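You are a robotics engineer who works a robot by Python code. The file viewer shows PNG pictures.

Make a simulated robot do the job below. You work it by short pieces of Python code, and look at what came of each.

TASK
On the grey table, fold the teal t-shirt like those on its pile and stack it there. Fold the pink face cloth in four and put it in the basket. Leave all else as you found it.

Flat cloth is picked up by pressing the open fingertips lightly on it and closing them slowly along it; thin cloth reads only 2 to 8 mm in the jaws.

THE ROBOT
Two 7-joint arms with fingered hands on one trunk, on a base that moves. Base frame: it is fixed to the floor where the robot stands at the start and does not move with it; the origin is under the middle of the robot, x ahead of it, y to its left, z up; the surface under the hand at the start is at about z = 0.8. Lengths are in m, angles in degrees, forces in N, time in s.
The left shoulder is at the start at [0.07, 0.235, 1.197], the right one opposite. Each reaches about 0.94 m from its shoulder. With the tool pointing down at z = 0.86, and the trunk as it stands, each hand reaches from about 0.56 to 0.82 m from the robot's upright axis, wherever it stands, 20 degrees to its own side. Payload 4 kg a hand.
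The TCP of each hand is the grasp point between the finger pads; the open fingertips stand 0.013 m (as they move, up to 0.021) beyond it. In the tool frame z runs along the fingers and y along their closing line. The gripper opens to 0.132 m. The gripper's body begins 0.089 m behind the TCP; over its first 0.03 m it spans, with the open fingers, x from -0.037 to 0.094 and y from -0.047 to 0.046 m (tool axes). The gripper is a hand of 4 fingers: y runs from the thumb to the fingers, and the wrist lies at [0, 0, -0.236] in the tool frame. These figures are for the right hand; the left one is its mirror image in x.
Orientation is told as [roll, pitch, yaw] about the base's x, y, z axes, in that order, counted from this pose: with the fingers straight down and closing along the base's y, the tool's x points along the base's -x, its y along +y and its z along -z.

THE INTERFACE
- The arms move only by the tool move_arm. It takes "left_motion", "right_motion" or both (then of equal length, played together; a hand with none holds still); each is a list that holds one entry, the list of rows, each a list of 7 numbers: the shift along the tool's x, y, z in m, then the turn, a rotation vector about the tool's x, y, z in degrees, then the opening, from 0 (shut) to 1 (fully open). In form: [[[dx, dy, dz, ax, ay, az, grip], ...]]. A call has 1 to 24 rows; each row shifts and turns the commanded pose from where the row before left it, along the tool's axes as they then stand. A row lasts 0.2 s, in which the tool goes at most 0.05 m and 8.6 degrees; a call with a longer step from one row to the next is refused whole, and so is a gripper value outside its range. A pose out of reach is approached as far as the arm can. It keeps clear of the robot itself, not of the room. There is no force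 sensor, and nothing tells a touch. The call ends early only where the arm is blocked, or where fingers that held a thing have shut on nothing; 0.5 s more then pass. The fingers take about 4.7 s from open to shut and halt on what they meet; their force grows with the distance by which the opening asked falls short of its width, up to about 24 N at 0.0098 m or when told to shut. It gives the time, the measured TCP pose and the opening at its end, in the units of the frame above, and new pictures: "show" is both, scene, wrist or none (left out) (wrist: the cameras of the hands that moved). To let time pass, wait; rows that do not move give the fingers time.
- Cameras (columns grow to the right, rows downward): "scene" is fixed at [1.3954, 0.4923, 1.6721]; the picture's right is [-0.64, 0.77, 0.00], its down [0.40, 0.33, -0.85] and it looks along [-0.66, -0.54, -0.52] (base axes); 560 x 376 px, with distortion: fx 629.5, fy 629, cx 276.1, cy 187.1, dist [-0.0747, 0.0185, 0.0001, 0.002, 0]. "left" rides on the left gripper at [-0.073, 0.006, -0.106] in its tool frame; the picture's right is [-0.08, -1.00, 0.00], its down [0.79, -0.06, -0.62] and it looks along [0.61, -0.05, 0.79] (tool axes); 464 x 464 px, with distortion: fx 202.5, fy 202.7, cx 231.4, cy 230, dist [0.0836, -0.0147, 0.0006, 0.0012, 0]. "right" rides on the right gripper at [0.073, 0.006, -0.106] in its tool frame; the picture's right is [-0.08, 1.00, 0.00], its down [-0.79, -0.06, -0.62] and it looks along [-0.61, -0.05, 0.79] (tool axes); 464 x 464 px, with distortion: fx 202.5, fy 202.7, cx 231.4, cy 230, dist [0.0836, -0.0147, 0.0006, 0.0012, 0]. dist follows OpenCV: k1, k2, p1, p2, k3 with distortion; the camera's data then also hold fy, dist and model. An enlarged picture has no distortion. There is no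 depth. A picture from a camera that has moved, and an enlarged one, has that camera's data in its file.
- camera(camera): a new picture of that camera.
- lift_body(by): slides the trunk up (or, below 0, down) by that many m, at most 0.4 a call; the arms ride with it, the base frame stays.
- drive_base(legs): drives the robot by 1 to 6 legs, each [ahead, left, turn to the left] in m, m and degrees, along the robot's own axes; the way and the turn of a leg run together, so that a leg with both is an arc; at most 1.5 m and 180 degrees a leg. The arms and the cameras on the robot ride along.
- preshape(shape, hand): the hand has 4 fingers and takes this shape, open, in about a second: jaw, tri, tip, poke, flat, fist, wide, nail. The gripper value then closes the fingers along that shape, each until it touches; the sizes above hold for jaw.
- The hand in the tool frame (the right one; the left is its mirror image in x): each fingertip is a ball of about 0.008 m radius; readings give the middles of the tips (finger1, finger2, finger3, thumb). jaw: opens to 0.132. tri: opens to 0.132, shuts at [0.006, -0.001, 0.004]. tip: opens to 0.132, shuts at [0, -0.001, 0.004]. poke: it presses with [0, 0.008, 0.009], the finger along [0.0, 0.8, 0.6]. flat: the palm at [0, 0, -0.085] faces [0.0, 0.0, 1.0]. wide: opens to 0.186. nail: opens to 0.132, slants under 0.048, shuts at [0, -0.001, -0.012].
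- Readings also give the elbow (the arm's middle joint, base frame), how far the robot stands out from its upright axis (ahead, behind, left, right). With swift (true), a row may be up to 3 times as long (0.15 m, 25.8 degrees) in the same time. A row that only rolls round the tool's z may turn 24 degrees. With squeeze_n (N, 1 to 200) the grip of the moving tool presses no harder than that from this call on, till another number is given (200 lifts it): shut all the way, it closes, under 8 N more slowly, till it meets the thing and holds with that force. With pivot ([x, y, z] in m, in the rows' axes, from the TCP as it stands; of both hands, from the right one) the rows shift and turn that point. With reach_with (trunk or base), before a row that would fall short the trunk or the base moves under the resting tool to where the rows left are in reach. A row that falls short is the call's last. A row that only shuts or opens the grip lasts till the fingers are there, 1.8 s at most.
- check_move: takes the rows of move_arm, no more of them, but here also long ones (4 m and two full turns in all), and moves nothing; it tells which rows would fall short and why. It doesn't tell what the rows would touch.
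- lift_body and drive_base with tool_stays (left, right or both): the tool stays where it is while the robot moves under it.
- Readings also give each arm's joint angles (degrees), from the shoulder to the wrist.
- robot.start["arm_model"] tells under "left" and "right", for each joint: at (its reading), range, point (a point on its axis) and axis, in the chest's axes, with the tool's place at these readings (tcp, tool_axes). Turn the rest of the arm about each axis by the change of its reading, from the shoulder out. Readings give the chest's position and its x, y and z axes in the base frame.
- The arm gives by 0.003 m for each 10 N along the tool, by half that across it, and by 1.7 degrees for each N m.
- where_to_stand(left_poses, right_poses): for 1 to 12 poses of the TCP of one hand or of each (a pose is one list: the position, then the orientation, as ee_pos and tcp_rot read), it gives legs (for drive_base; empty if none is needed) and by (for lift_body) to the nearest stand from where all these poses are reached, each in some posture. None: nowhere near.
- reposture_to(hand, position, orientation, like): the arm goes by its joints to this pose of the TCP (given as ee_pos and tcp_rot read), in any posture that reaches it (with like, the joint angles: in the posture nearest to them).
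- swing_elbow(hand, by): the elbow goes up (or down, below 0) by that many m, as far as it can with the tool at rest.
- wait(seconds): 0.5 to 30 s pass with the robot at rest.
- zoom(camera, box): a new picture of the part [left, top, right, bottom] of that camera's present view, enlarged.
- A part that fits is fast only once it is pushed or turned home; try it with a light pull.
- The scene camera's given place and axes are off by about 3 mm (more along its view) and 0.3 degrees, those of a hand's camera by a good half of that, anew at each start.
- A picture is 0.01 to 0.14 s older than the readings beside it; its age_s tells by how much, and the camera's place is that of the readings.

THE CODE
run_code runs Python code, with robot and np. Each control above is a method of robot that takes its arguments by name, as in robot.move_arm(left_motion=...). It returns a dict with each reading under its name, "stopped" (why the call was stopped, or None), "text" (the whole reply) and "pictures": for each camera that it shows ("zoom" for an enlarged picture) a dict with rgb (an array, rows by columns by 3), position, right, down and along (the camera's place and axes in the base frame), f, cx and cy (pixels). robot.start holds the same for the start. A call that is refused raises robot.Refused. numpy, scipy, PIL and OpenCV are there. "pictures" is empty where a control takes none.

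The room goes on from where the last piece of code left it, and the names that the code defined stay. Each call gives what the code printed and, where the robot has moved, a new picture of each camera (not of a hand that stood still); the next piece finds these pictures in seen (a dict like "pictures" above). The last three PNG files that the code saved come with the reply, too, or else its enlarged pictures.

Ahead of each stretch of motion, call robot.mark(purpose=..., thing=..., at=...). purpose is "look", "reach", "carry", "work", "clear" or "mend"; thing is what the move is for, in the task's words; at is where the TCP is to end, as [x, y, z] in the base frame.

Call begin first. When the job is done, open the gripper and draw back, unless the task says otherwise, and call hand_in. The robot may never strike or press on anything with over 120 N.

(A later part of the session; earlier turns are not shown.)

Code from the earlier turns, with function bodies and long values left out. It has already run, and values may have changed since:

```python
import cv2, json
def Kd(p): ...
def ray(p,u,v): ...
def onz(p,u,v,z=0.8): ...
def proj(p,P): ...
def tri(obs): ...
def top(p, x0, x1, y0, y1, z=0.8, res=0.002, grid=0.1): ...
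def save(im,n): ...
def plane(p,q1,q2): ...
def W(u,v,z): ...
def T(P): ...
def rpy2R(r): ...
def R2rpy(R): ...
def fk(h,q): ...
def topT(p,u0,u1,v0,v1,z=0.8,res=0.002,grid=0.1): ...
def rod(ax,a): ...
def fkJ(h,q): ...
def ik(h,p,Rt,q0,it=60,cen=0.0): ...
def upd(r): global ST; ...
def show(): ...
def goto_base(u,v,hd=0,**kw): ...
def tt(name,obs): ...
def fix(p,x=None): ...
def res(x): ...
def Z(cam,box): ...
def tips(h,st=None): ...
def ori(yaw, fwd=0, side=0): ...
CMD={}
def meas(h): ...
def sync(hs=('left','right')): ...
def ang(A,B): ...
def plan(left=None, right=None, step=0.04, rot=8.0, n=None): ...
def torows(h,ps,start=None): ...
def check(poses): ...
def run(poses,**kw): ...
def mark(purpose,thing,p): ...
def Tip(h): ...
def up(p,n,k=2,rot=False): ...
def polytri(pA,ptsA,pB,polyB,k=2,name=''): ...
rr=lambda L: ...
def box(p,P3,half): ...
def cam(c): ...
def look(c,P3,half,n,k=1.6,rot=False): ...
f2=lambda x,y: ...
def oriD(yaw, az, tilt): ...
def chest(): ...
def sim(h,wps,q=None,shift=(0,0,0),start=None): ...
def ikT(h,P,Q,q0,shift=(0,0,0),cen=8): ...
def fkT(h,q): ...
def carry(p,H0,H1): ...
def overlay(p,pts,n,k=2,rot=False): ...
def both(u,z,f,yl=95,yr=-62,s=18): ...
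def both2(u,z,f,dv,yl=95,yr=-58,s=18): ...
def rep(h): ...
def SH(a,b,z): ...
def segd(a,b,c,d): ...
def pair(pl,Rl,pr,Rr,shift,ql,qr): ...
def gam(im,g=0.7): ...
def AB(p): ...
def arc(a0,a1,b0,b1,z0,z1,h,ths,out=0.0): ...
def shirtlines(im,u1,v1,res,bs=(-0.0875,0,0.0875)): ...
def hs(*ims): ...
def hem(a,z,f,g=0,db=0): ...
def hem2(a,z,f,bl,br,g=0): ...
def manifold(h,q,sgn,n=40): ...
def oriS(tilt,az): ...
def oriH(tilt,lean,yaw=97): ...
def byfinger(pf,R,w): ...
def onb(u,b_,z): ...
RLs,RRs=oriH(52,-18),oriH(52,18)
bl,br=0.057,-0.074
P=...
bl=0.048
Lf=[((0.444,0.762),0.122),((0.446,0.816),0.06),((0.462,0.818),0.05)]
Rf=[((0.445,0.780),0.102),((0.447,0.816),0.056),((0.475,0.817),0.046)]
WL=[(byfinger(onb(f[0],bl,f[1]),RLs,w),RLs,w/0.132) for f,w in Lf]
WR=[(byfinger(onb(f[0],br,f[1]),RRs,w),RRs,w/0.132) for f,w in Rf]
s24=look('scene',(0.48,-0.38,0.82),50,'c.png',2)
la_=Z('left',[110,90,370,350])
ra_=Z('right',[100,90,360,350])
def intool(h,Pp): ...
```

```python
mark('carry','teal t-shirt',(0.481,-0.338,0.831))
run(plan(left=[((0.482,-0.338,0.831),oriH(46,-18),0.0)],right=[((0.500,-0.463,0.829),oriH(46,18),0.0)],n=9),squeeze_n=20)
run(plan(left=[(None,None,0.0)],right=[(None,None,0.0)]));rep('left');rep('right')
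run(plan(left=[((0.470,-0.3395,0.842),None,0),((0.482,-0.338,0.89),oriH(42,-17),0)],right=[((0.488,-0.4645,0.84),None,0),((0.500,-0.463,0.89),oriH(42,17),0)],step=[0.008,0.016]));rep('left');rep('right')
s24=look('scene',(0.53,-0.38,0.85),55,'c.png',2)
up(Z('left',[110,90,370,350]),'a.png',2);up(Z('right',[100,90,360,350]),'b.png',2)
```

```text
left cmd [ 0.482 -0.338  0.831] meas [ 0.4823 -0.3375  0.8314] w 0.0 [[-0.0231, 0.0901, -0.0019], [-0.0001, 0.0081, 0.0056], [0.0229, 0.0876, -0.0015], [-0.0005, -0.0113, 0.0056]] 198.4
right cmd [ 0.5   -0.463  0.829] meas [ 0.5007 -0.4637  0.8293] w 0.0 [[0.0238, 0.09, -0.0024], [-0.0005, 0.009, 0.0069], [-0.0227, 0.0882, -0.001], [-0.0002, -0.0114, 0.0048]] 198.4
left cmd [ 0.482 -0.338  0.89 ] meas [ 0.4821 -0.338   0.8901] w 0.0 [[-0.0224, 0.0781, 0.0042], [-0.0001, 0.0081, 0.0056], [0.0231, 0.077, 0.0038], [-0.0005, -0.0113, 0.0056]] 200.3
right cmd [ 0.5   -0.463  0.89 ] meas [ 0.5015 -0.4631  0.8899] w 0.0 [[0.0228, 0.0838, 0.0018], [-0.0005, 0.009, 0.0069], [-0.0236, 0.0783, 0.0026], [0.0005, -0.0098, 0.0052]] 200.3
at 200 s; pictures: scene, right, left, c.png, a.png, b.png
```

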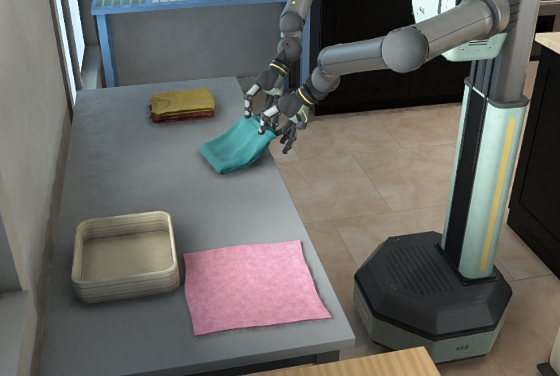

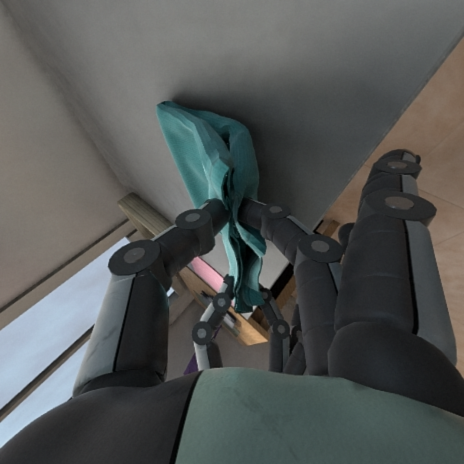

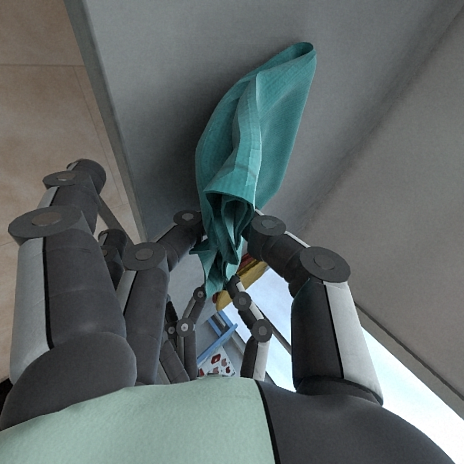

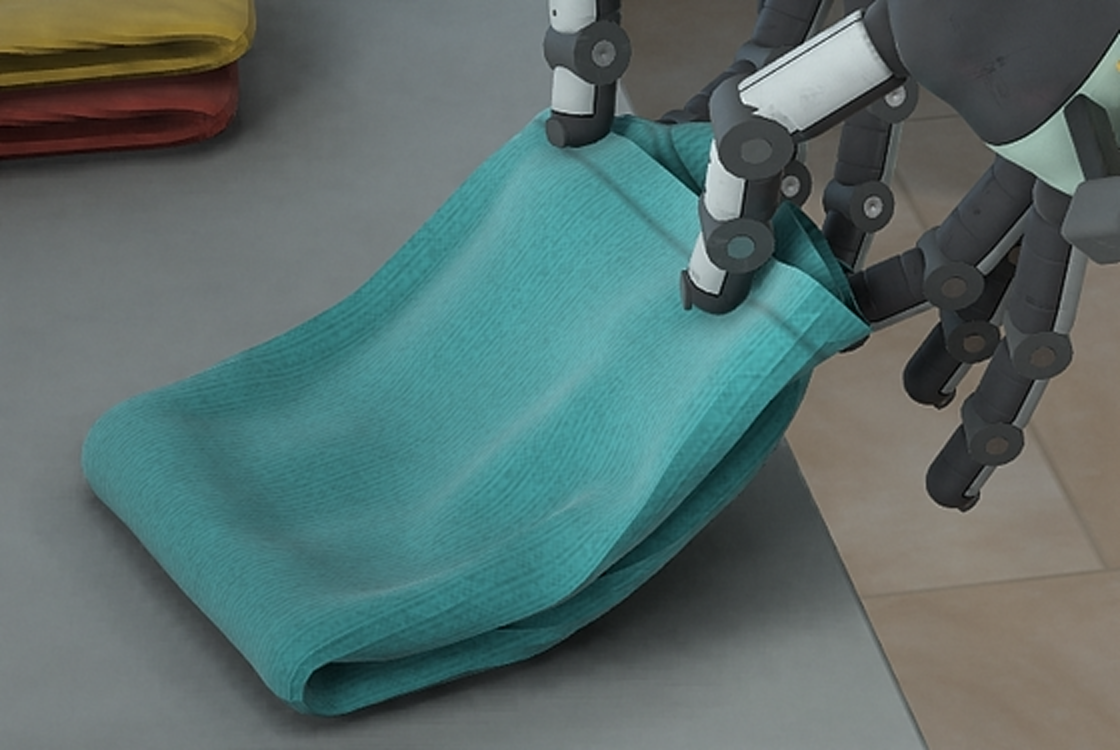

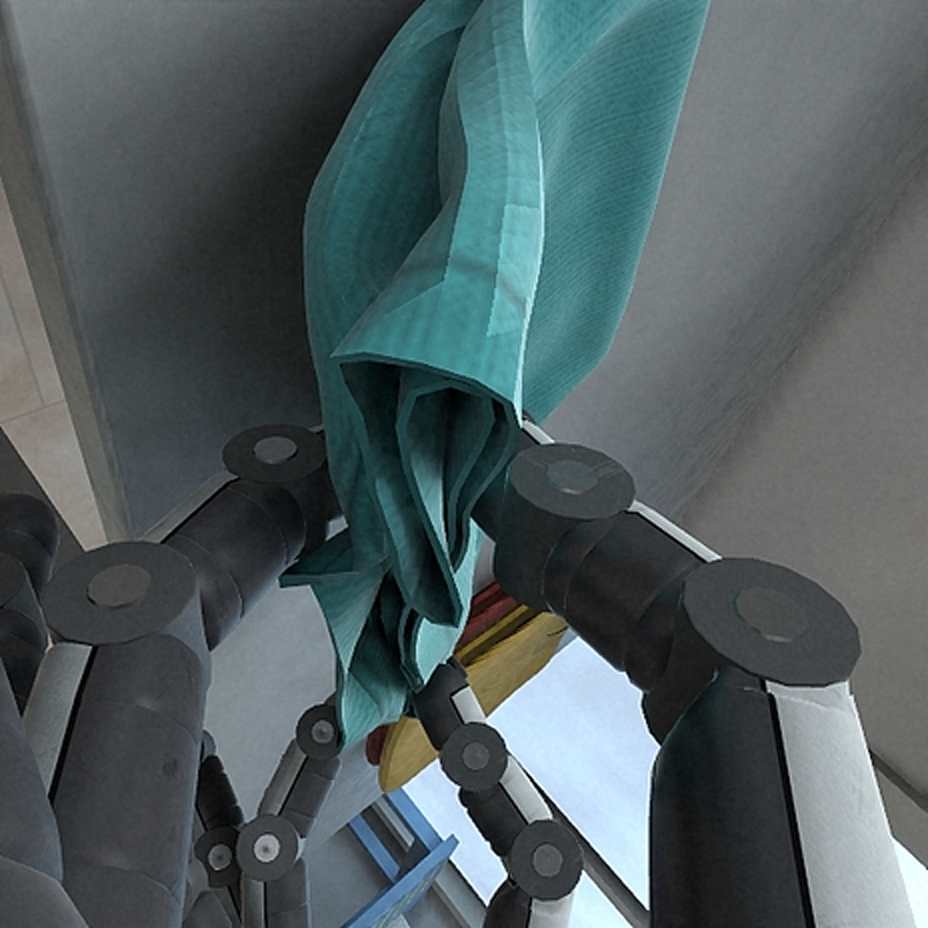

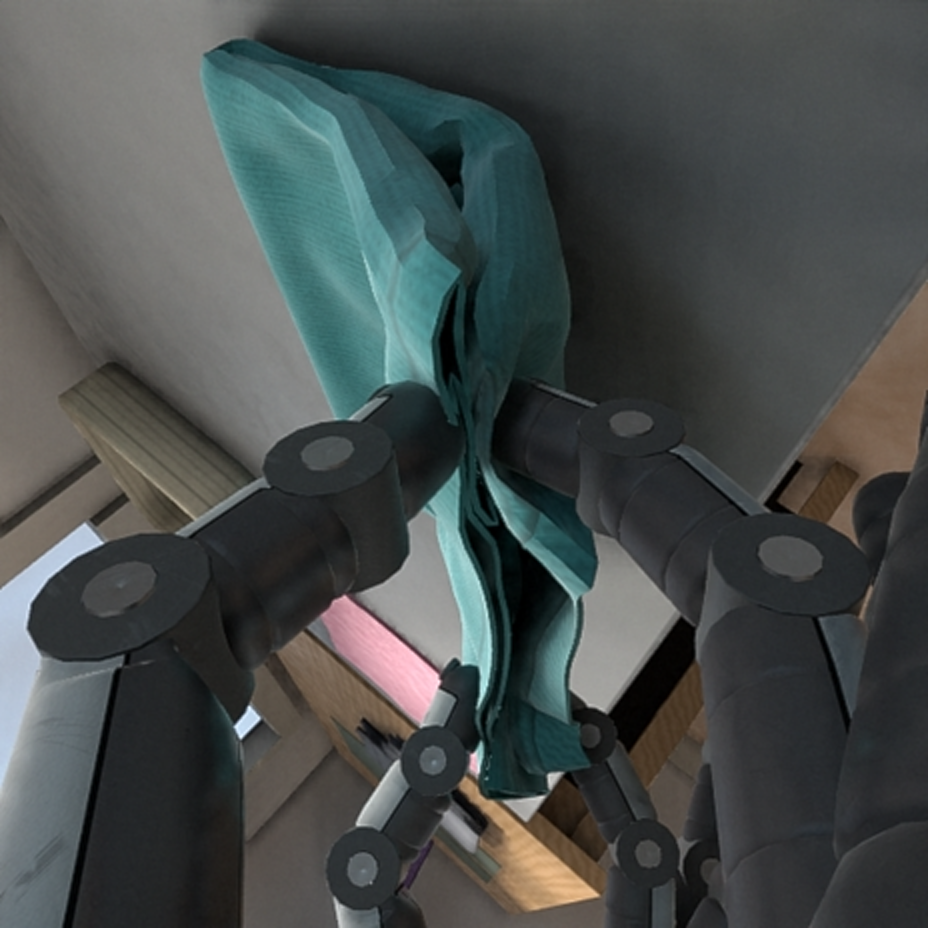

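```python
d2=0.0632
def two(u,v,z,tilt,lean,yaw=90,g=0,dd=d2):
    mm=np.array([-np.sin(np.radians(yaw-90)),np.cos(np.radians(yaw-90)),0]);c=np.array([u,v,z])
    return (c+dd*mm,oriH(tilt,-lean,yaw),g),(c-dd*mm,oriH(tilt,lean,yaw),g)
print(np.linalg.norm(CMD['left'][0]-CMD['right'][0])/2)
lift=[two(0.525,-0.397,0.965,32,16,97),two(0.50,-0.402,1.035,20,14,95),two(0.42,-0.415,1.05,10,13,92),two(0.31,-0.425,1.05,3,12,90)]
for i,h in enumerate(('left','right')):
    q=sim(h,[w[i][:2] for w in lift])
    sh=np.array([0.19+0.152,-0.72+0.393,0])
    lay=[two(0.60,-0.752,1.03,0,12),two(0.66,-0.752,0.96,-10,11),two(0.745,-0.752,0.872,-22,10),two(0.795,-0.752,0.89,-22,10)]
    sim(h,[w[i][:2] for w in lay],q=q,shift=sh,start=(lift[-1][i][0]+sh,lift[-1][i][1]))
P=plan(left=[w[0] for w in lift],right=[w[1] for w in lift],step=0.025,rot=5);check(P)
```

```text
0.06314467515159136
left [ 0.52 -0.33  0.96] [ 89.  30. -95.  97. -58. -25. -27.] err 0.0 0.0 elbow [ 0.24 -0.01  1.25]
left [ 0.49 -0.34  1.03] [101.  26. -95.  92. -70.  -4. -22.] err 0.0 0.0 elbow [ 0.24 -0.03  1.32]
left [ 0.42 -0.35  1.05] [ 109.   26. -100.  100.  -70.   10.  -13.] err 0.0 0.0 elbow [ 0.23 -0.03  1.36]
left [ 0.31 -0.36  1.05] [ 116.   28. -103.  116.  -67.   17.    2.] err 0.0 0.0 elbow [ 0.22 -0.02  1.39]
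left [ 0.6  -0.69  1.03] [ 115.   28. -104.  125.  -64.   16.    9.] err 0.0 0.0 elbow [ 0.56 -0.34  1.39]
left [ 0.66 -0.69  0.96] [ 106.   22. -111.  102.  -63.   23.   -7.] err 0.0 0.0 elbow [ 0.59 -0.38  1.34]
left [ 0.74 -0.69  0.87] [  94.    2. -124.   56.  -67.   46.  -32.] err 0.0 0.0 elbow [ 0.61 -0.5   1.27]
left [ 0.8  -0.69  0.89] [  95.   -9. -145.   37.  -57.   69.  -32.] err 0.0 0.0 elbow [ 0.6  -0.56  1.26]
right [ 0.53 -0.46  0.96] [ 91.  34. -98.  92. -49. -13. -47.] err 0.0 0.0 elbow [ 0.22 -0.79  1.26]
right [ 0.51 -0.46  1.03] [101.  29. -96.  88. -67.   2. -37.] err 0.0 0.0 elbow [ 0.23 -0.77  1.32]
right [ 0.42 -0.48  1.05] [ 110.   32. -102.  100.  -69.   12.  -22.] err 0.0 0.0 elbow [ 0.21 -0.79  1.36]
right [ 0.31 -0.49  1.05] [ 117.   38. -104.  120.  -68.   17.   -5.] err 0.0 0.0 elbow [ 0.18 -0.82  1.38]
right [ 0.6  -0.82  1.03] [ 116.   40. -105.  129.  -66.   17.    1.] err 0.0 0.0 elbow [ 0.52 -1.15  1.38]
right [ 0.66 -0.82  0.96] [ 106.   32. -112.  106.  -66.   22.  -14.] err 0.0 0.0 elbow [ 0.56 -1.11  1.34]
right [ 0.74 -0.82  0.87] [  95.   10. -124.   60.  -69.   44.  -38.] err 0.0 0.0 elbow [ 0.61 -0.99  1.27]
right [ 0.8  -0.82  0.89] [  95.   -2. -142.   40.  -64.   65.  -43.] err 0.0 0.0 elbow [ 0.61 -0.92  1.27]
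17 rows: every row is in reach
left fingertips at the last pose, as now bent (base frame): [[-0.027, -0.411, 1.037], [0.014, -0.472, 1.044], [-0.054, -0.447, 1.047], [0.029, -0.484, 1.046]]
right fingertips at the last pose, as now bent (base frame): [[-0.136, -0.542, 1.039], [-0.062, -0.569, 1.043], [-0.103, -0.51, 1.048], [-0.048, -0.582, 1.047]]
at 200 s; pictures: scene
```

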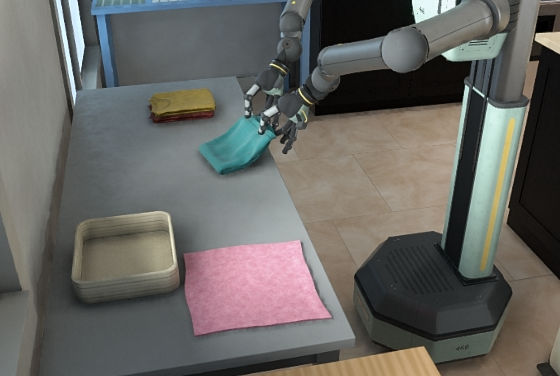

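```python
lift=[two(0.525,-0.397,0.965,32,16,97),two(0.50,-0.402,1.035,20,14,95),two(0.42,-0.412,1.05,10,13,92),two(0.30,-0.423,1.05,3,12,90),two(0.27,-0.425,1.05,0,12,90)]
P=plan(left=[w[0] for w in lift],right=[w[1] for w in lift],step=[0.022,0.022,0.027,0.03,0.012],rot=5)
mark('carry','teal t-shirt',(0.27,-0.425,1.05));run(P);rep('left');rep('right')
s25=look('scene',(0.27,-0.42,0.97),70,'c.png',2)
up(Z('left',[110,40,370,350]),'a.png',1.6);up(Z('right',[100,40,360,350]),'b.png',1.6)
```

```text
left cmd [ 0.27   -0.3618  1.05  ] meas [ 0.2704 -0.3628  1.0502] w 0.0 [[-0.0224, 0.0781, 0.0042], [0.0001, 0.0093, 0.0069], [0.0231, 0.077, 0.0038], [0.0006, -0.0094, 0.0045]] 204.8
right cmd [ 0.27   -0.4882  1.05  ] meas [ 0.2714 -0.4889  1.0504] w 0.0 [[0.0228, 0.0838, 0.0018], [0.0001, 0.0098, 0.0075], [-0.0236, 0.0783, 0.0026], [-0.0005, -0.0087, 0.003]] 204.8
at 206 s; pictures: scene, right, left, c.png, a.png, b.png
```

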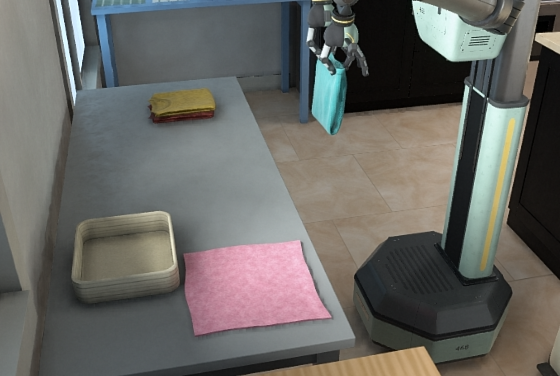

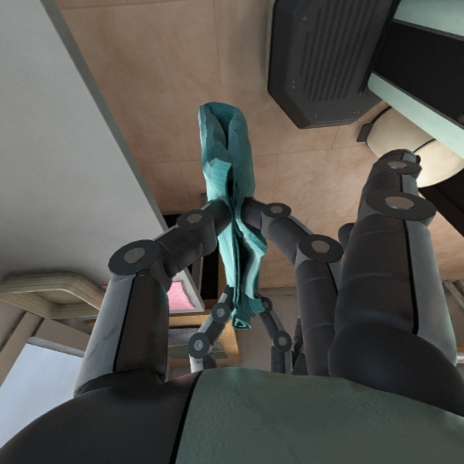

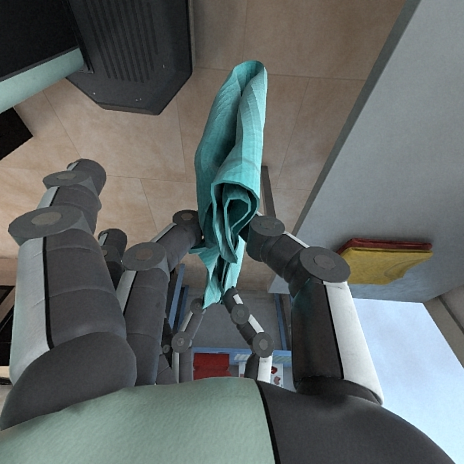

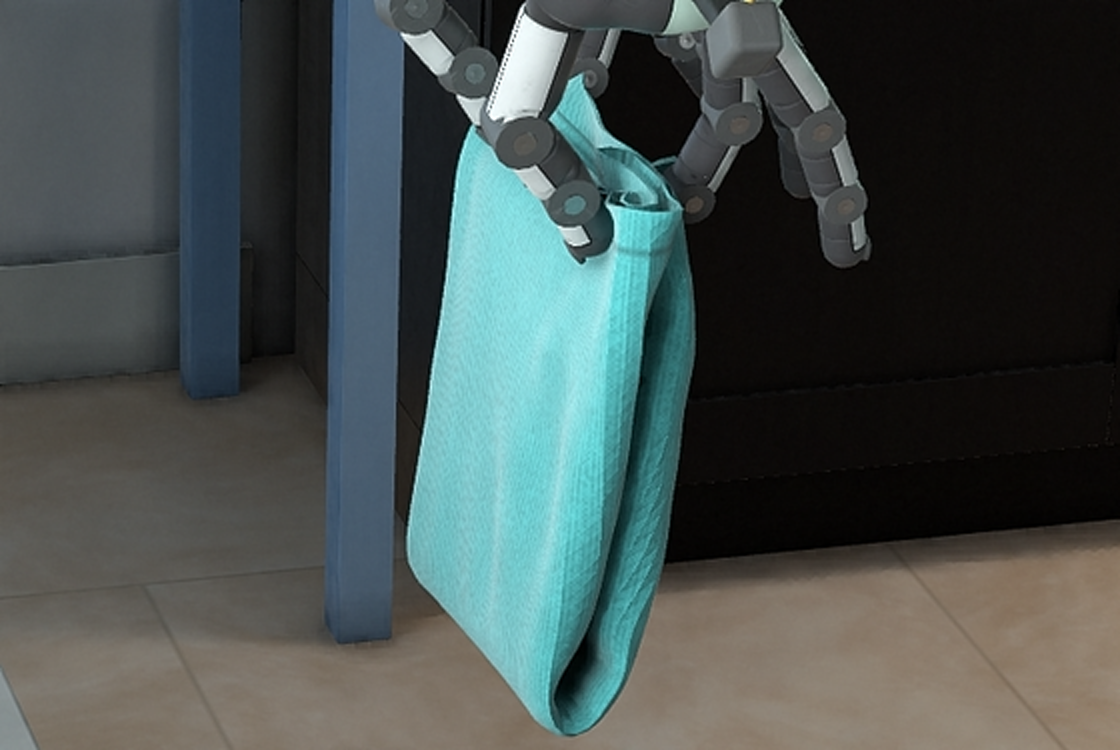

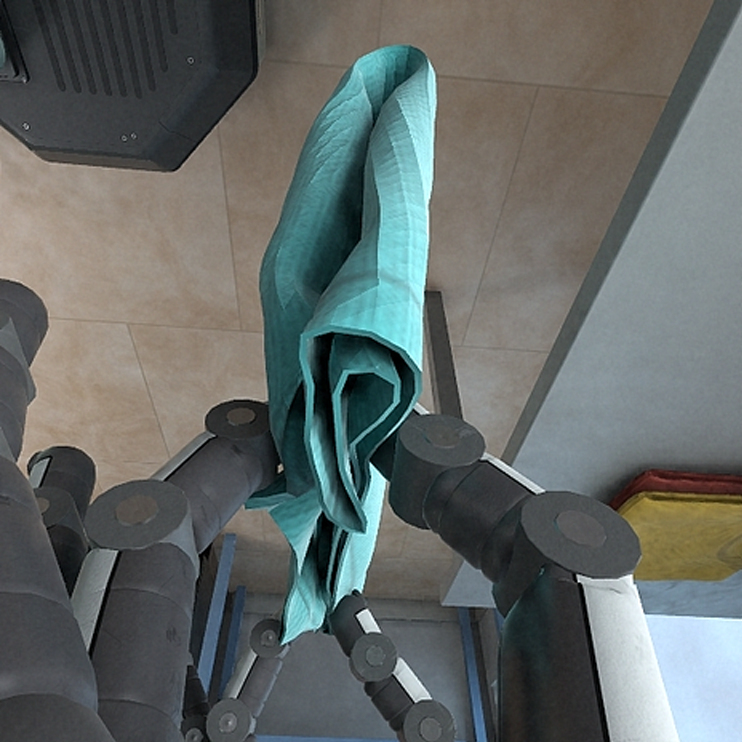

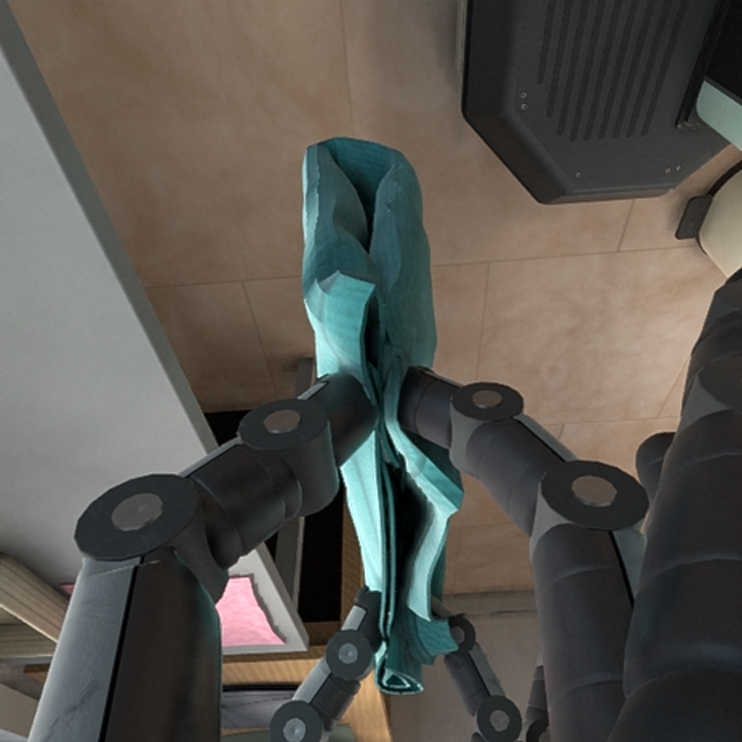

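```python
import inspect
p=cam('scene')
from PIL import Image
Image.fromarray(p['rgb']).resize((1120,752),Image.LANCZOS).save('a.png')
show()
```

```text
left T [ 0.2704 -0.3628  1.0502] rpyT [-0.2 11.9 90.2] w 0.0 q [113.9, 29.3, -98.4, 122.4, -69.1, 17.9, 7.5]
right T [ 0.2714 -0.4889  1.0504] rpyT [  0.  -12.1  90. ] w 0.0 q [116.4, 39.5, -101.8, 126.3, -69.4, 19.7, -0.1]
base T [-0.152 -0.393  0.   ] -0.5 chest [-0.3576, -0.2189, 1.258] t 204.8
at 209 s; pictures: a.png
```

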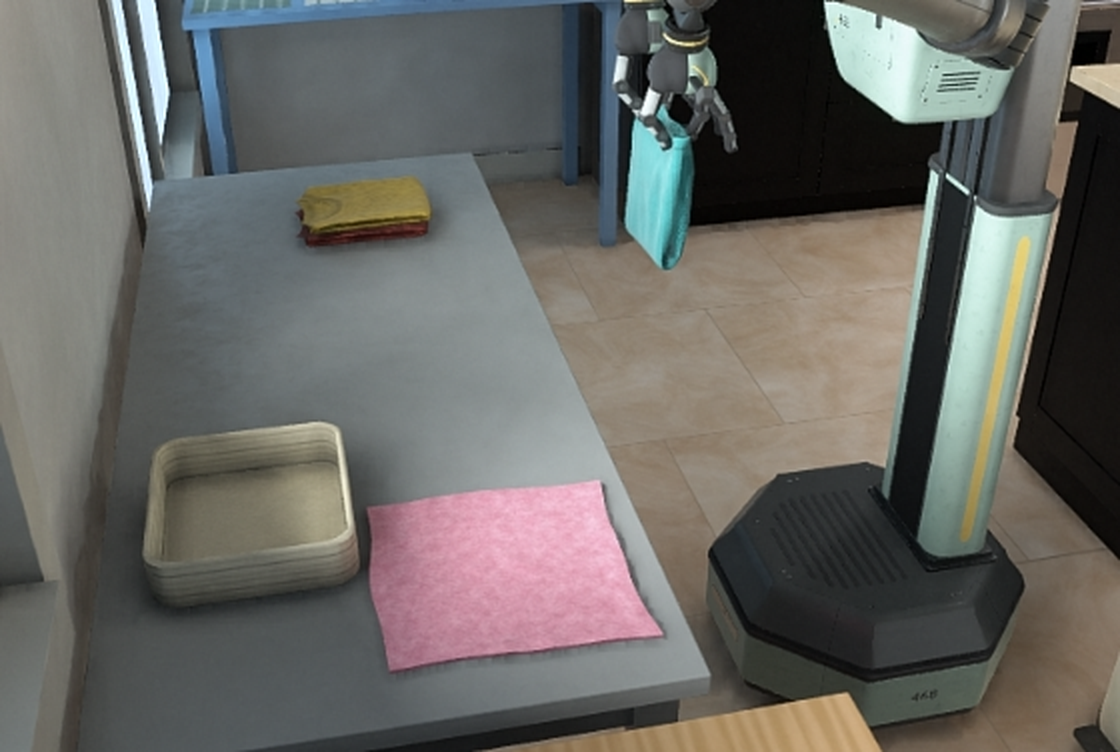

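```python
p=cam('scene')
z1=Z('scene',[290,20,390,150]);up(z1,'a.png',1.5)
z2=Z('scene',[135,70,230,135]);up(z2,'b.png',1.5)
def ray_at(p,x,y,axis,val):
    A=T(onz(p,x,y,0.0));B=T(onz(p,x,y,1.0));s=(val-A[axis])/(B[axis]-A[axis]);return A+(B-A)*s
print(ray_at(p,333,134.5,1,-0.335), ray_at(p,314,112,1,-0.515))
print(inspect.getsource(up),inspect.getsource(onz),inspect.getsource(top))
print(Tip('left'),Tip('right'))
```

```text
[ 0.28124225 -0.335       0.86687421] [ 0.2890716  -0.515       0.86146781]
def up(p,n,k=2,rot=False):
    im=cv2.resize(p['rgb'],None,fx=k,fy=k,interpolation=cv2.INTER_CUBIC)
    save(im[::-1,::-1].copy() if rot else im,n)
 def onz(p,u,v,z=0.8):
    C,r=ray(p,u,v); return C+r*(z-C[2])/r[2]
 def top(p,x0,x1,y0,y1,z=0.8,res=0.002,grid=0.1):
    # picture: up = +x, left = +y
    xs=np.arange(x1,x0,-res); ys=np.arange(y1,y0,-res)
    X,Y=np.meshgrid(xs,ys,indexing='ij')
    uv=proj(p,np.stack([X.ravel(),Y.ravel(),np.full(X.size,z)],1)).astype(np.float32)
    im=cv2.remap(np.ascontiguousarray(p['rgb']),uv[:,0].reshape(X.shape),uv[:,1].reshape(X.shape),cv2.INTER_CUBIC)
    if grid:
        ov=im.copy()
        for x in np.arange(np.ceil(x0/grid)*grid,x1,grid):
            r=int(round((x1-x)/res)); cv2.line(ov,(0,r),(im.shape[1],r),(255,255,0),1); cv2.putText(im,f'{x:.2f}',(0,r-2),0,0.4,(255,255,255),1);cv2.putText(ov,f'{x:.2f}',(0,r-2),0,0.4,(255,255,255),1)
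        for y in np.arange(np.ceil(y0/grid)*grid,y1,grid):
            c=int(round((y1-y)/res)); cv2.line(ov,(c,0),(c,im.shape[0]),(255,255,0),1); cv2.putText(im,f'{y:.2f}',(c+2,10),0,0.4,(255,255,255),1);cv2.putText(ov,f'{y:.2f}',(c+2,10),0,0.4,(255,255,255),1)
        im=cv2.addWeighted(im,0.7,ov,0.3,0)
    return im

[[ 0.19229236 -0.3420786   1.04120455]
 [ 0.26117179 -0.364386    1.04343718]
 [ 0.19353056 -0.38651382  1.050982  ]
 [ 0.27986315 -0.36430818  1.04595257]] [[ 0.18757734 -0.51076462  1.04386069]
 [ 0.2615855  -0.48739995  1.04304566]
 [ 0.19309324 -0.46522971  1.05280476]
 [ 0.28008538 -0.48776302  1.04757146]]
at 209 s; pictures: a.png, b.png
```

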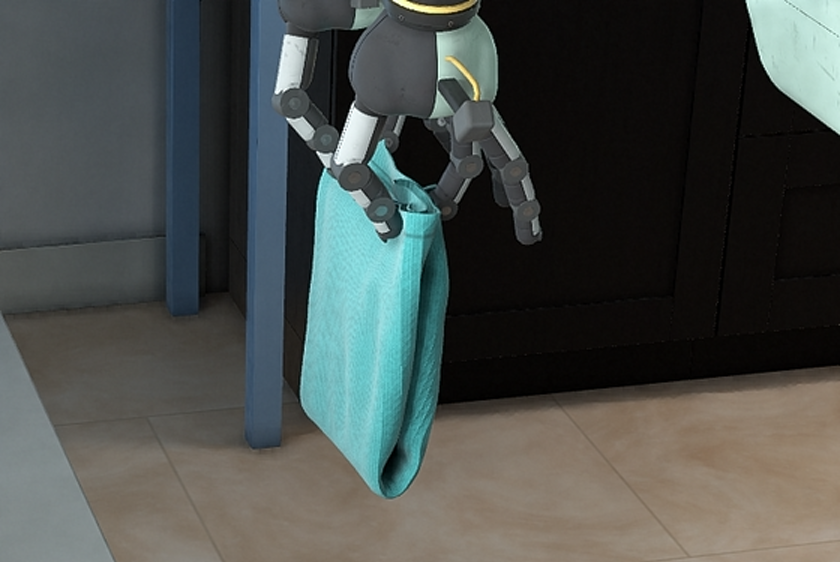

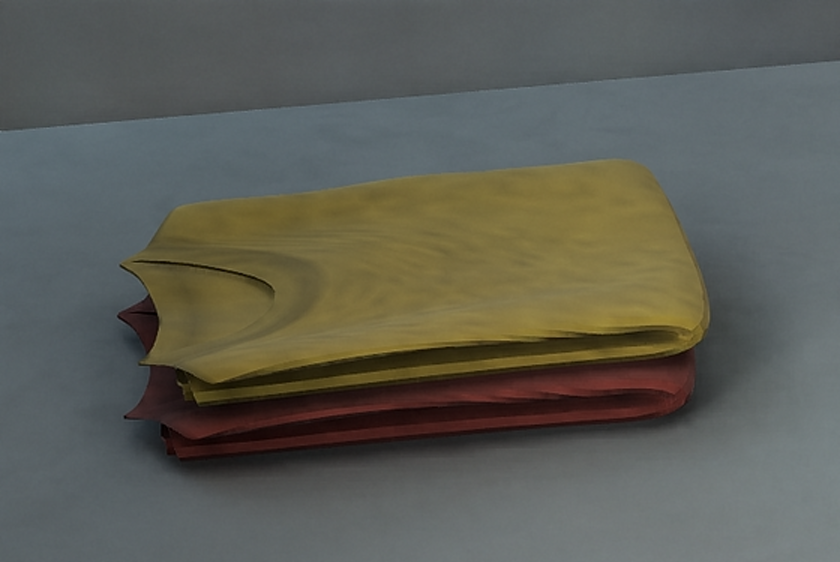

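```python
for bu in (0.16,0.2):
    sh=(bu+0.152,-0.72+0.393,0)
    wps=[two(bu+0.422,-0.752,1.05,0,12),two(0.60,-0.752,1.02,0,12),two(0.66,-0.752,0.96,-10,11),two(0.745,-0.752,0.872,-22,10),two(0.795,-0.752,0.89,-22,10),two(0.80,-0.752,0.97,-10,10)]
    for i,h in enumerate(('left','right')):
        sim(h,[w[i][:2] for w in wps],shift=sh,start=(CMD[h][0]+np.array(sh),CMD[h][1]))
```

```text
left [ 0.58 -0.69  1.05] [ 117.   28. -102.  122.  -65.   19.    7.] err 0.0 0.0 elbow [ 0.52 -0.34  1.4 ]
left [ 0.6  -0.69  1.02] [ 114.   27. -106.  119.  -63.   16.    4.] err 0.0 0.0 elbow [ 0.53 -0.35  1.38]
left [ 0.66 -0.69  0.96] [ 106.   20. -112.   95.  -64.   26.  -11.] err 0.0 0.0 elbow [ 0.56 -0.39  1.34]
left [ 0.74 -0.69  0.87] [  93.   -6. -135.   41.  -65.   59.  -36.] err 0.0 0.0 elbow [ 0.58 -0.54  1.25]
left [ 0.8  -0.69  0.89] [  95.   -8. -145.   37.  -51.   69.  -26.] err 0.022 0.022 elbow [ 0.57 -0.55  1.26]
left [ 0.8  -0.69  0.97] [ 104.   -2. -129.   48.  -66.   51.  -35.] err 0.004 0.0 elbow [ 0.57 -0.52  1.33]
right [ 0.58 -0.82  1.05] [ 118.   39. -105.  126.  -67.   20.   -0.] err 0.0 0.0 elbow [ 0.49 -1.15  1.39]
right [ 0.6  -0.82  1.02] [ 115.   38. -107.  123.  -66.   16.   -4.] err 0.0 0.0 elbow [ 0.5  -1.15  1.37]
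right [ 0.66 -0.82  0.96] [ 106.   29. -113.   99.  -66.   25.  -18.] err 0.0 0.0 elbow [ 0.54 -1.1   1.34]
right [ 0.74 -0.82  0.87] [  94.    2. -133.   46.  -69.   54.  -44.] err 0.0 0.0 elbow [ 0.58 -0.94  1.26]
right [ 0.8  -0.82  0.89] [  96.   -3. -145.   40.  -55.   68.  -35.] err 0.02 0.02 elbow [ 0.58 -0.92  1.27]
right [ 0.8  -0.82  0.97] [ 104.    6. -126.   52.  -70.   46.  -42.] err 0.001 0.0 elbow [ 0.57 -0.97  1.33]
left [ 0.62 -0.69  1.05] [ 117.   28. -102.  122.  -65.   19.    7.] err 0.0 0.0 elbow [ 0.56 -0.34  1.4 ]
left [ 0.6  -0.69  1.02] [ 115.   28. -104.  126.  -63.   14.   11.] err 0.0 0.0 elbow [ 0.57 -0.35  1.38]
left [ 0.66 -0.69  0.96] [ 106.   23. -110.  104.  -63.   22.   -5.] err 0.0 0.0 elbow [ 0.6  -0.38  1.34]
left [ 0.74 -0.69  0.87] [  94.    4. -123.   59.  -67.   44.  -31.] err 0.0 0.0 elbow [ 0.62 -0.49  1.27]
left [ 0.8  -0.69  0.89] [  95.   -8. -140.   40.  -62.   64.  -35.] err 0.0 0.0 elbow [ 0.62 -0.55  1.26]
left [ 0.8  -0.69  0.97] [ 105.    7. -119.   64.  -68.   39.  -29.] err 0.0 0.0 elbow [ 0.61 -0.47  1.33]
right [ 0.62 -0.82  1.05] [ 118.   39. -105.  126.  -67.   20.   -0.] err 0.0 0.0 elbow [ 0.53 -1.15  1.39]
right [ 0.6  -0.82  1.02] [ 115.   40. -106.  131.  -66.   15.    3.] err 0.0 0.0 elbow [ 0.53 -1.15  1.37]
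right [ 0.66 -0.82  0.96] [ 107.   32. -111.  108.  -66.   22.  -12.] err 0.0 0.0 elbow [ 0.57 -1.12  1.34]
right [ 0.74 -0.82  0.87] [  95.   12. -123.   64.  -69.   42.  -36.] err 0.0 0.0 elbow [ 0.62 -1.    1.27]
right [ 0.8  -0.82  0.89] [  96.   -0. -137.   44.  -68.   60.  -44.] err 0.0 0.0 elbow [ 0.62 -0.93  1.27]
right [ 0.8  -0.82  0.97] [ 106.   15. -119.   69.  -69.   37.  -34.] err 0.0 0.0 elbow [ 0.6  -1.02  1.34]
at 209 s; pictures: none, as the robot has not moved
```

```python
mark('carry','teal t-shirt',(0.61,-0.752,1.05))
r=goto_base(0.19,-0.72);print(r['stopped']);sync();show()
z1=Z('scene',[130,0,270,140]);up(z1,'a.png',1.5)
hs_=[cam('left'),cam('right')]
save(np.hstack([q['rgb'] for q in hs_]),'b.png')
```

```text
None
left T [ 0.6124 -0.6801  1.0494] rpyT [-0.1 11.9 90.7] w 0.0 q [113.9, 29.3, -98.4, 122.4, -69.1, 17.9, 7.4]
right T [ 0.6147 -0.8063  1.0498] rpyT [  0.1 -12.1  90.6] w 0.0 q [116.4, 39.5, -101.8, 126.3, -69.5, 19.8, -0.1]
base T [ 0.191 -0.712  0.   ] -0.0 chest [-0.2861, -0.6834, 1.258] t 211.9
at 213 s; pictures: scene, right, left, a.png, b.png
```

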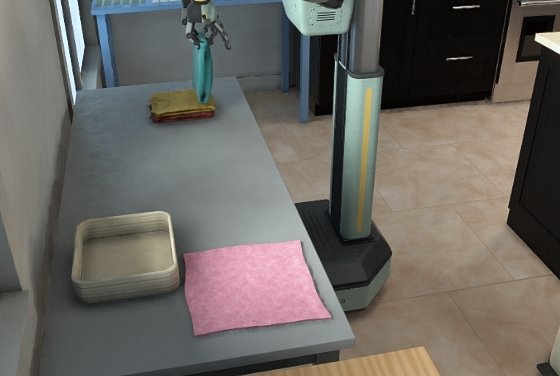

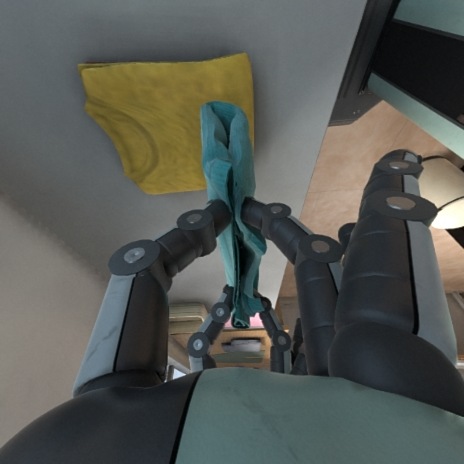

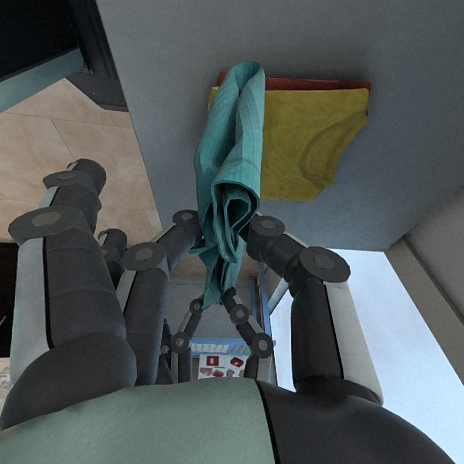

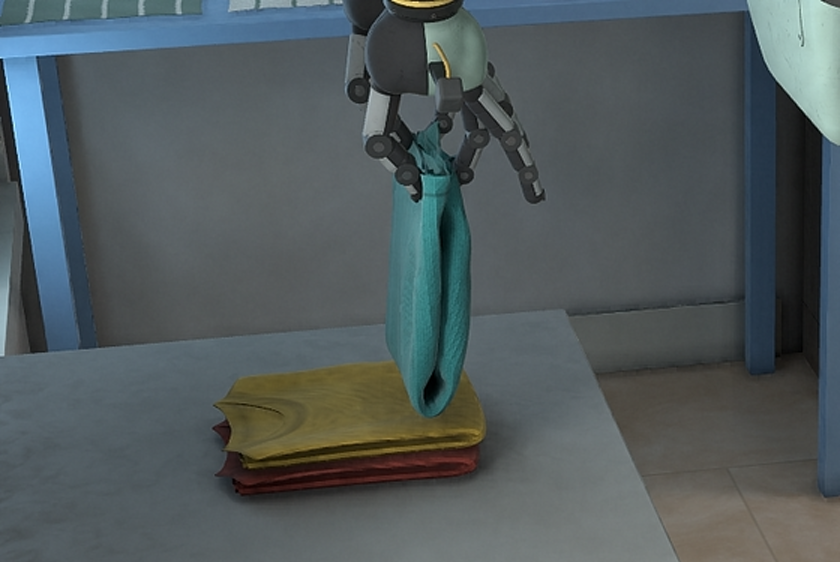

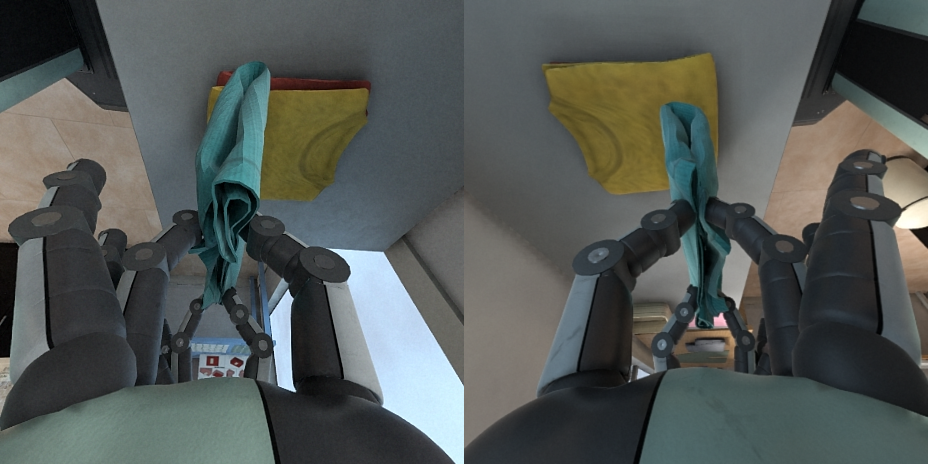

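```python
pl=cam('left');pr=cam('right');ps=cam('scene')
for n,p,pts in (('R',pr,[(80,64),(248,53),(145,194)]),('L',pl,[(210,88),(369,89),(311,201)])):
    for x,y in pts: print(n,x,y,T(onz(p,x,y,0.838)).round(3))
tt('farL',[(pl,369,89),(pr,145,194)]);tt('farR',[(pl,311,201),(pr,80,64)])
print(T(onz(pl,252,62,0.865)),T(onz(pr,220,102,0.865)))
tt('botL',[(pl,252,62),(z1,430/1.5,416/1.5)])
zl=Z('left',[180,40,390,250]);zr=Z('right',[70,35,280,245])
save(np.hstack([zl['rgb'],zr['rgb']]),'a.png');print(zl['rgb'].shape)
save(np.hstack([topT(pl,0.52,0.86,-0.92,-0.58,0.838,0.0007,0.05),topT(pr,0.52,0.86,-0.92,-0.58,0.838,0.0007,0.05)]),'b.png')
```

```text
R 80 64 [ 0.779 -0.843  0.838]
R 248 53 [ 0.59  -0.843  0.838]
R 145 194 [ 0.783 -0.658  0.838]
L 210 88 [ 0.582 -0.675  0.838]
L 369 89 [ 0.775 -0.662  0.838]
L 311 201 [ 0.778 -0.842  0.838]
farL [ 0.7769 -0.6617  0.841 ] [0.0036, 0.0036]
farR [ 0.779  -0.843   0.8365] [0.0005, 0.0005]
[ 0.62690495 -0.64124431  0.865     ] [ 0.62467096 -0.80811741  0.865     ]
botL [ 0.628  -0.6399  0.8732] [0.0018, 0.0018]
(464, 464, 3)
at 214 s; pictures: a.png, b.png
```

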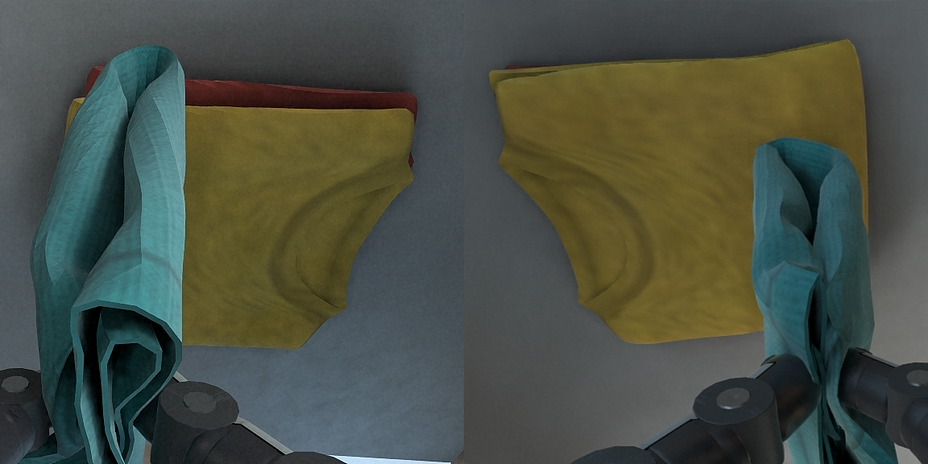

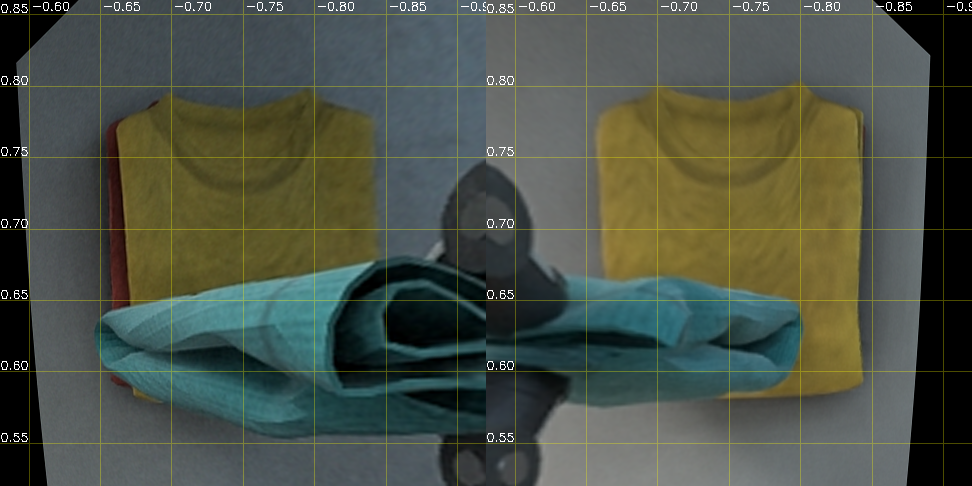

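```python
mark('carry','teal t-shirt',(0.745,-0.763,0.878))
wps=[two(0.582,-0.775,1.028,0,12),two(0.592,-0.775,1.005,-2,12),two(0.635,-0.772,0.972,-9,11.5),two(0.695,-0.768,0.925,-17,11),two(0.738,-0.764,0.882,-22,10)]
P=plan(left=[w[0] for w in wps],right=[w[1] for w in wps],step=0.022)
check(P);run(P,squeeze_n=20);show()
z1=Z('scene',[130,30,240,140]);up(z1,'a.png',1.5)
```

```text
15 rows: every row is in reach
left fingertips at the last pose, as now bent (base frame): [[0.103, -0.942, 0.904], [0.14, -1.0, 0.879], [0.078, -0.98, 0.911], [0.155, -1.011, 0.875]]
right fingertips at the last pose, as now bent (base frame): [[-0.007, -1.073, 0.909], [0.062, -1.097, 0.88], [0.028, -1.043, 0.912], [0.076, -1.11, 0.876]]
left T [ 0.7378 -0.7004  0.8827] rpyT [22.1  9.5 93.8] w 0.0 q [95.5, 1.8, -121.9, 58.7, -67.2, 44.4, -29.7]
right T [ 0.7372 -0.8267  0.8829] rpyT [22.1 -9.5 86.3] w 0.0 q [96.5, 15.8, -121.0, 67.4, -70.2, 39.9, -36.9]
base T [ 0.191 -0.712  0.   ] -0.0 chest [-0.2858, -0.6829, 1.2582] t 217.2
at 217 s; pictures: scene, right, left, a.png
```

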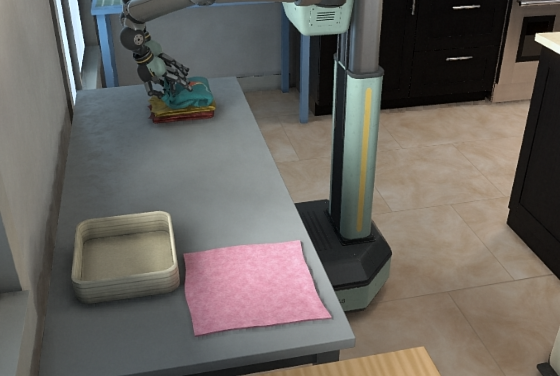

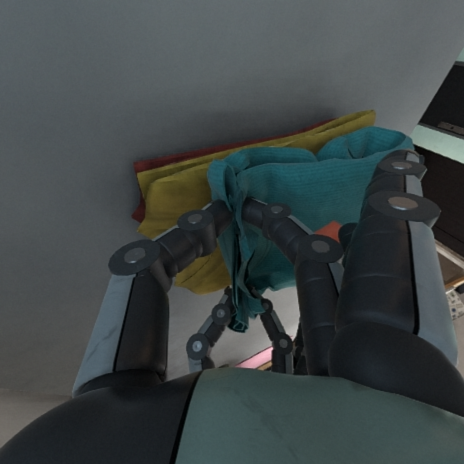

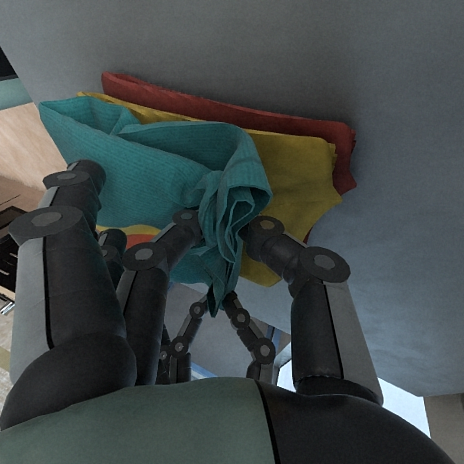

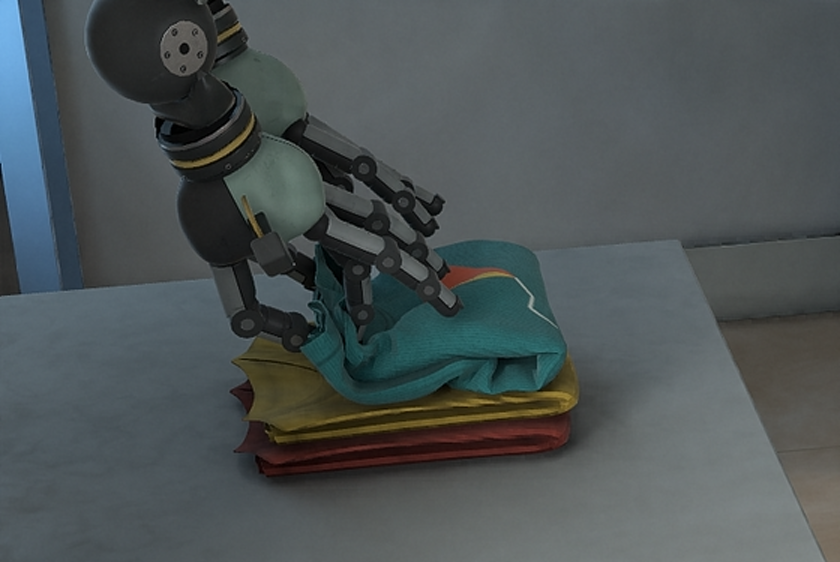

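```python
z1=Z('scene',[150,65,225,125]);up(z1,'a.png',1.6)
zl=Z('left',[30,50,290,310]);zr=Z('right',[170,70,430,330])
save(cv2.resize(np.hstack([zl['rgb'],zr['rgb']]),None,fx=1.4,fy=1.4,interpolation=cv2.INTER_CUBIC),'b.png')
pl=cam('left');pr=cam('right')
print(T(onz(pl,38,102,0.87)),T(onz(pl,78,95,0.842)),T(onz(pr,412,138,0.87)),T(onz(pr,375,125,0.842)))
```

```text
[ 0.59152942 -0.67025153  0.87      ] [ 0.59303767 -0.6717176   0.842     ] [ 0.58256901 -0.83088252  0.87      ] [ 0.58957716 -0.83333798  0.842     ]
at 218 s; pictures: a.png, b.png
```

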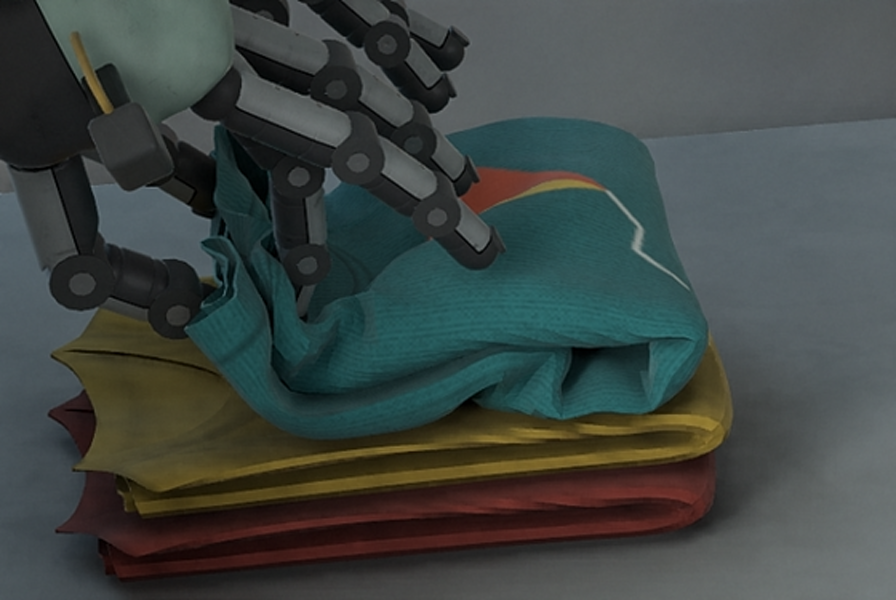

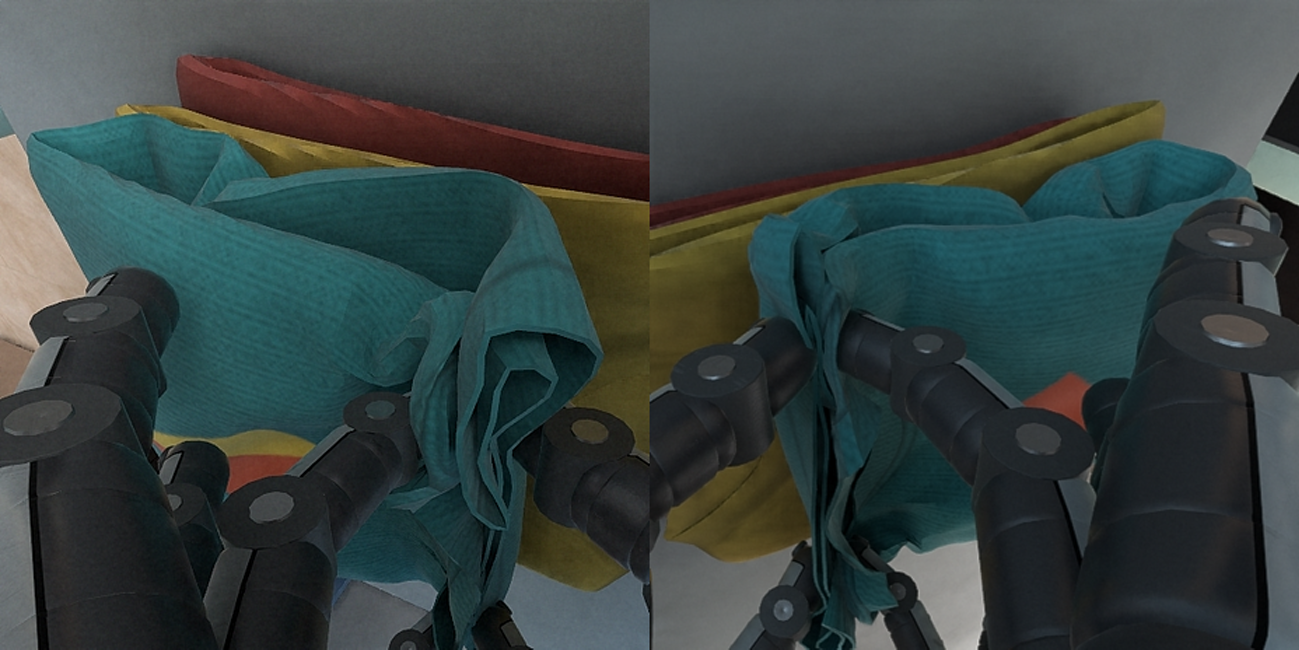

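```python
mark('carry','teal t-shirt',(0.76,-0.762,0.878))
wps=[two(0.760,-0.762,0.878,-25,10)]
P=plan(left=[w[0] for w in wps],right=[w[1] for w in wps],step=0.008)
check(P);run(P,squeeze_n=20);show()
z1=Z('scene',[150,65,225,125]);up(z1,'a.png',1.6)
zl=Z('left',[10,50,290,330]);zr=Z('right',[170,60,450,340])
save(cv2.resize(np.hstack([zl['rgb'],zr['rgb']]),None,fx=1.4,fy=1.4,interpolation=cv2.INTER_CUBIC),'b.png')
```

```text
3 rows: every row is in reach
left fingertips at the last pose, as now bent (base frame): [[0.123, -0.955, 0.904], [0.158, -1.012, 0.876], [0.098, -0.993, 0.911], [0.172, -1.022, 0.871]]
right fingertips at the last pose, as now bent (base frame): [[0.012, -1.086, 0.91], [0.08, -1.109, 0.876], [0.048, -1.056, 0.912], [0.094, -1.121, 0.872]]
left T [ 0.7595 -0.6977  0.8783] rpyT [25.2  9.  94.2] w 0.0 q [93.7, -7.6, -134.6, 42.2, -67.1, 60.4, -36.2]
right T [ 0.7598 -0.8251  0.8778] rpyT [25.1 -9.1 86. ] w 0.0 q [95.0, 6.6, -129.4, 51.6, -72.5, 52.0, -45.0]
base T [ 0.191 -0.712  0.   ] -0.0 chest [-0.2851, -0.6835, 1.2582] t 220.0
at 221 s; pictures: scene, right, left, a.png, b.png
```

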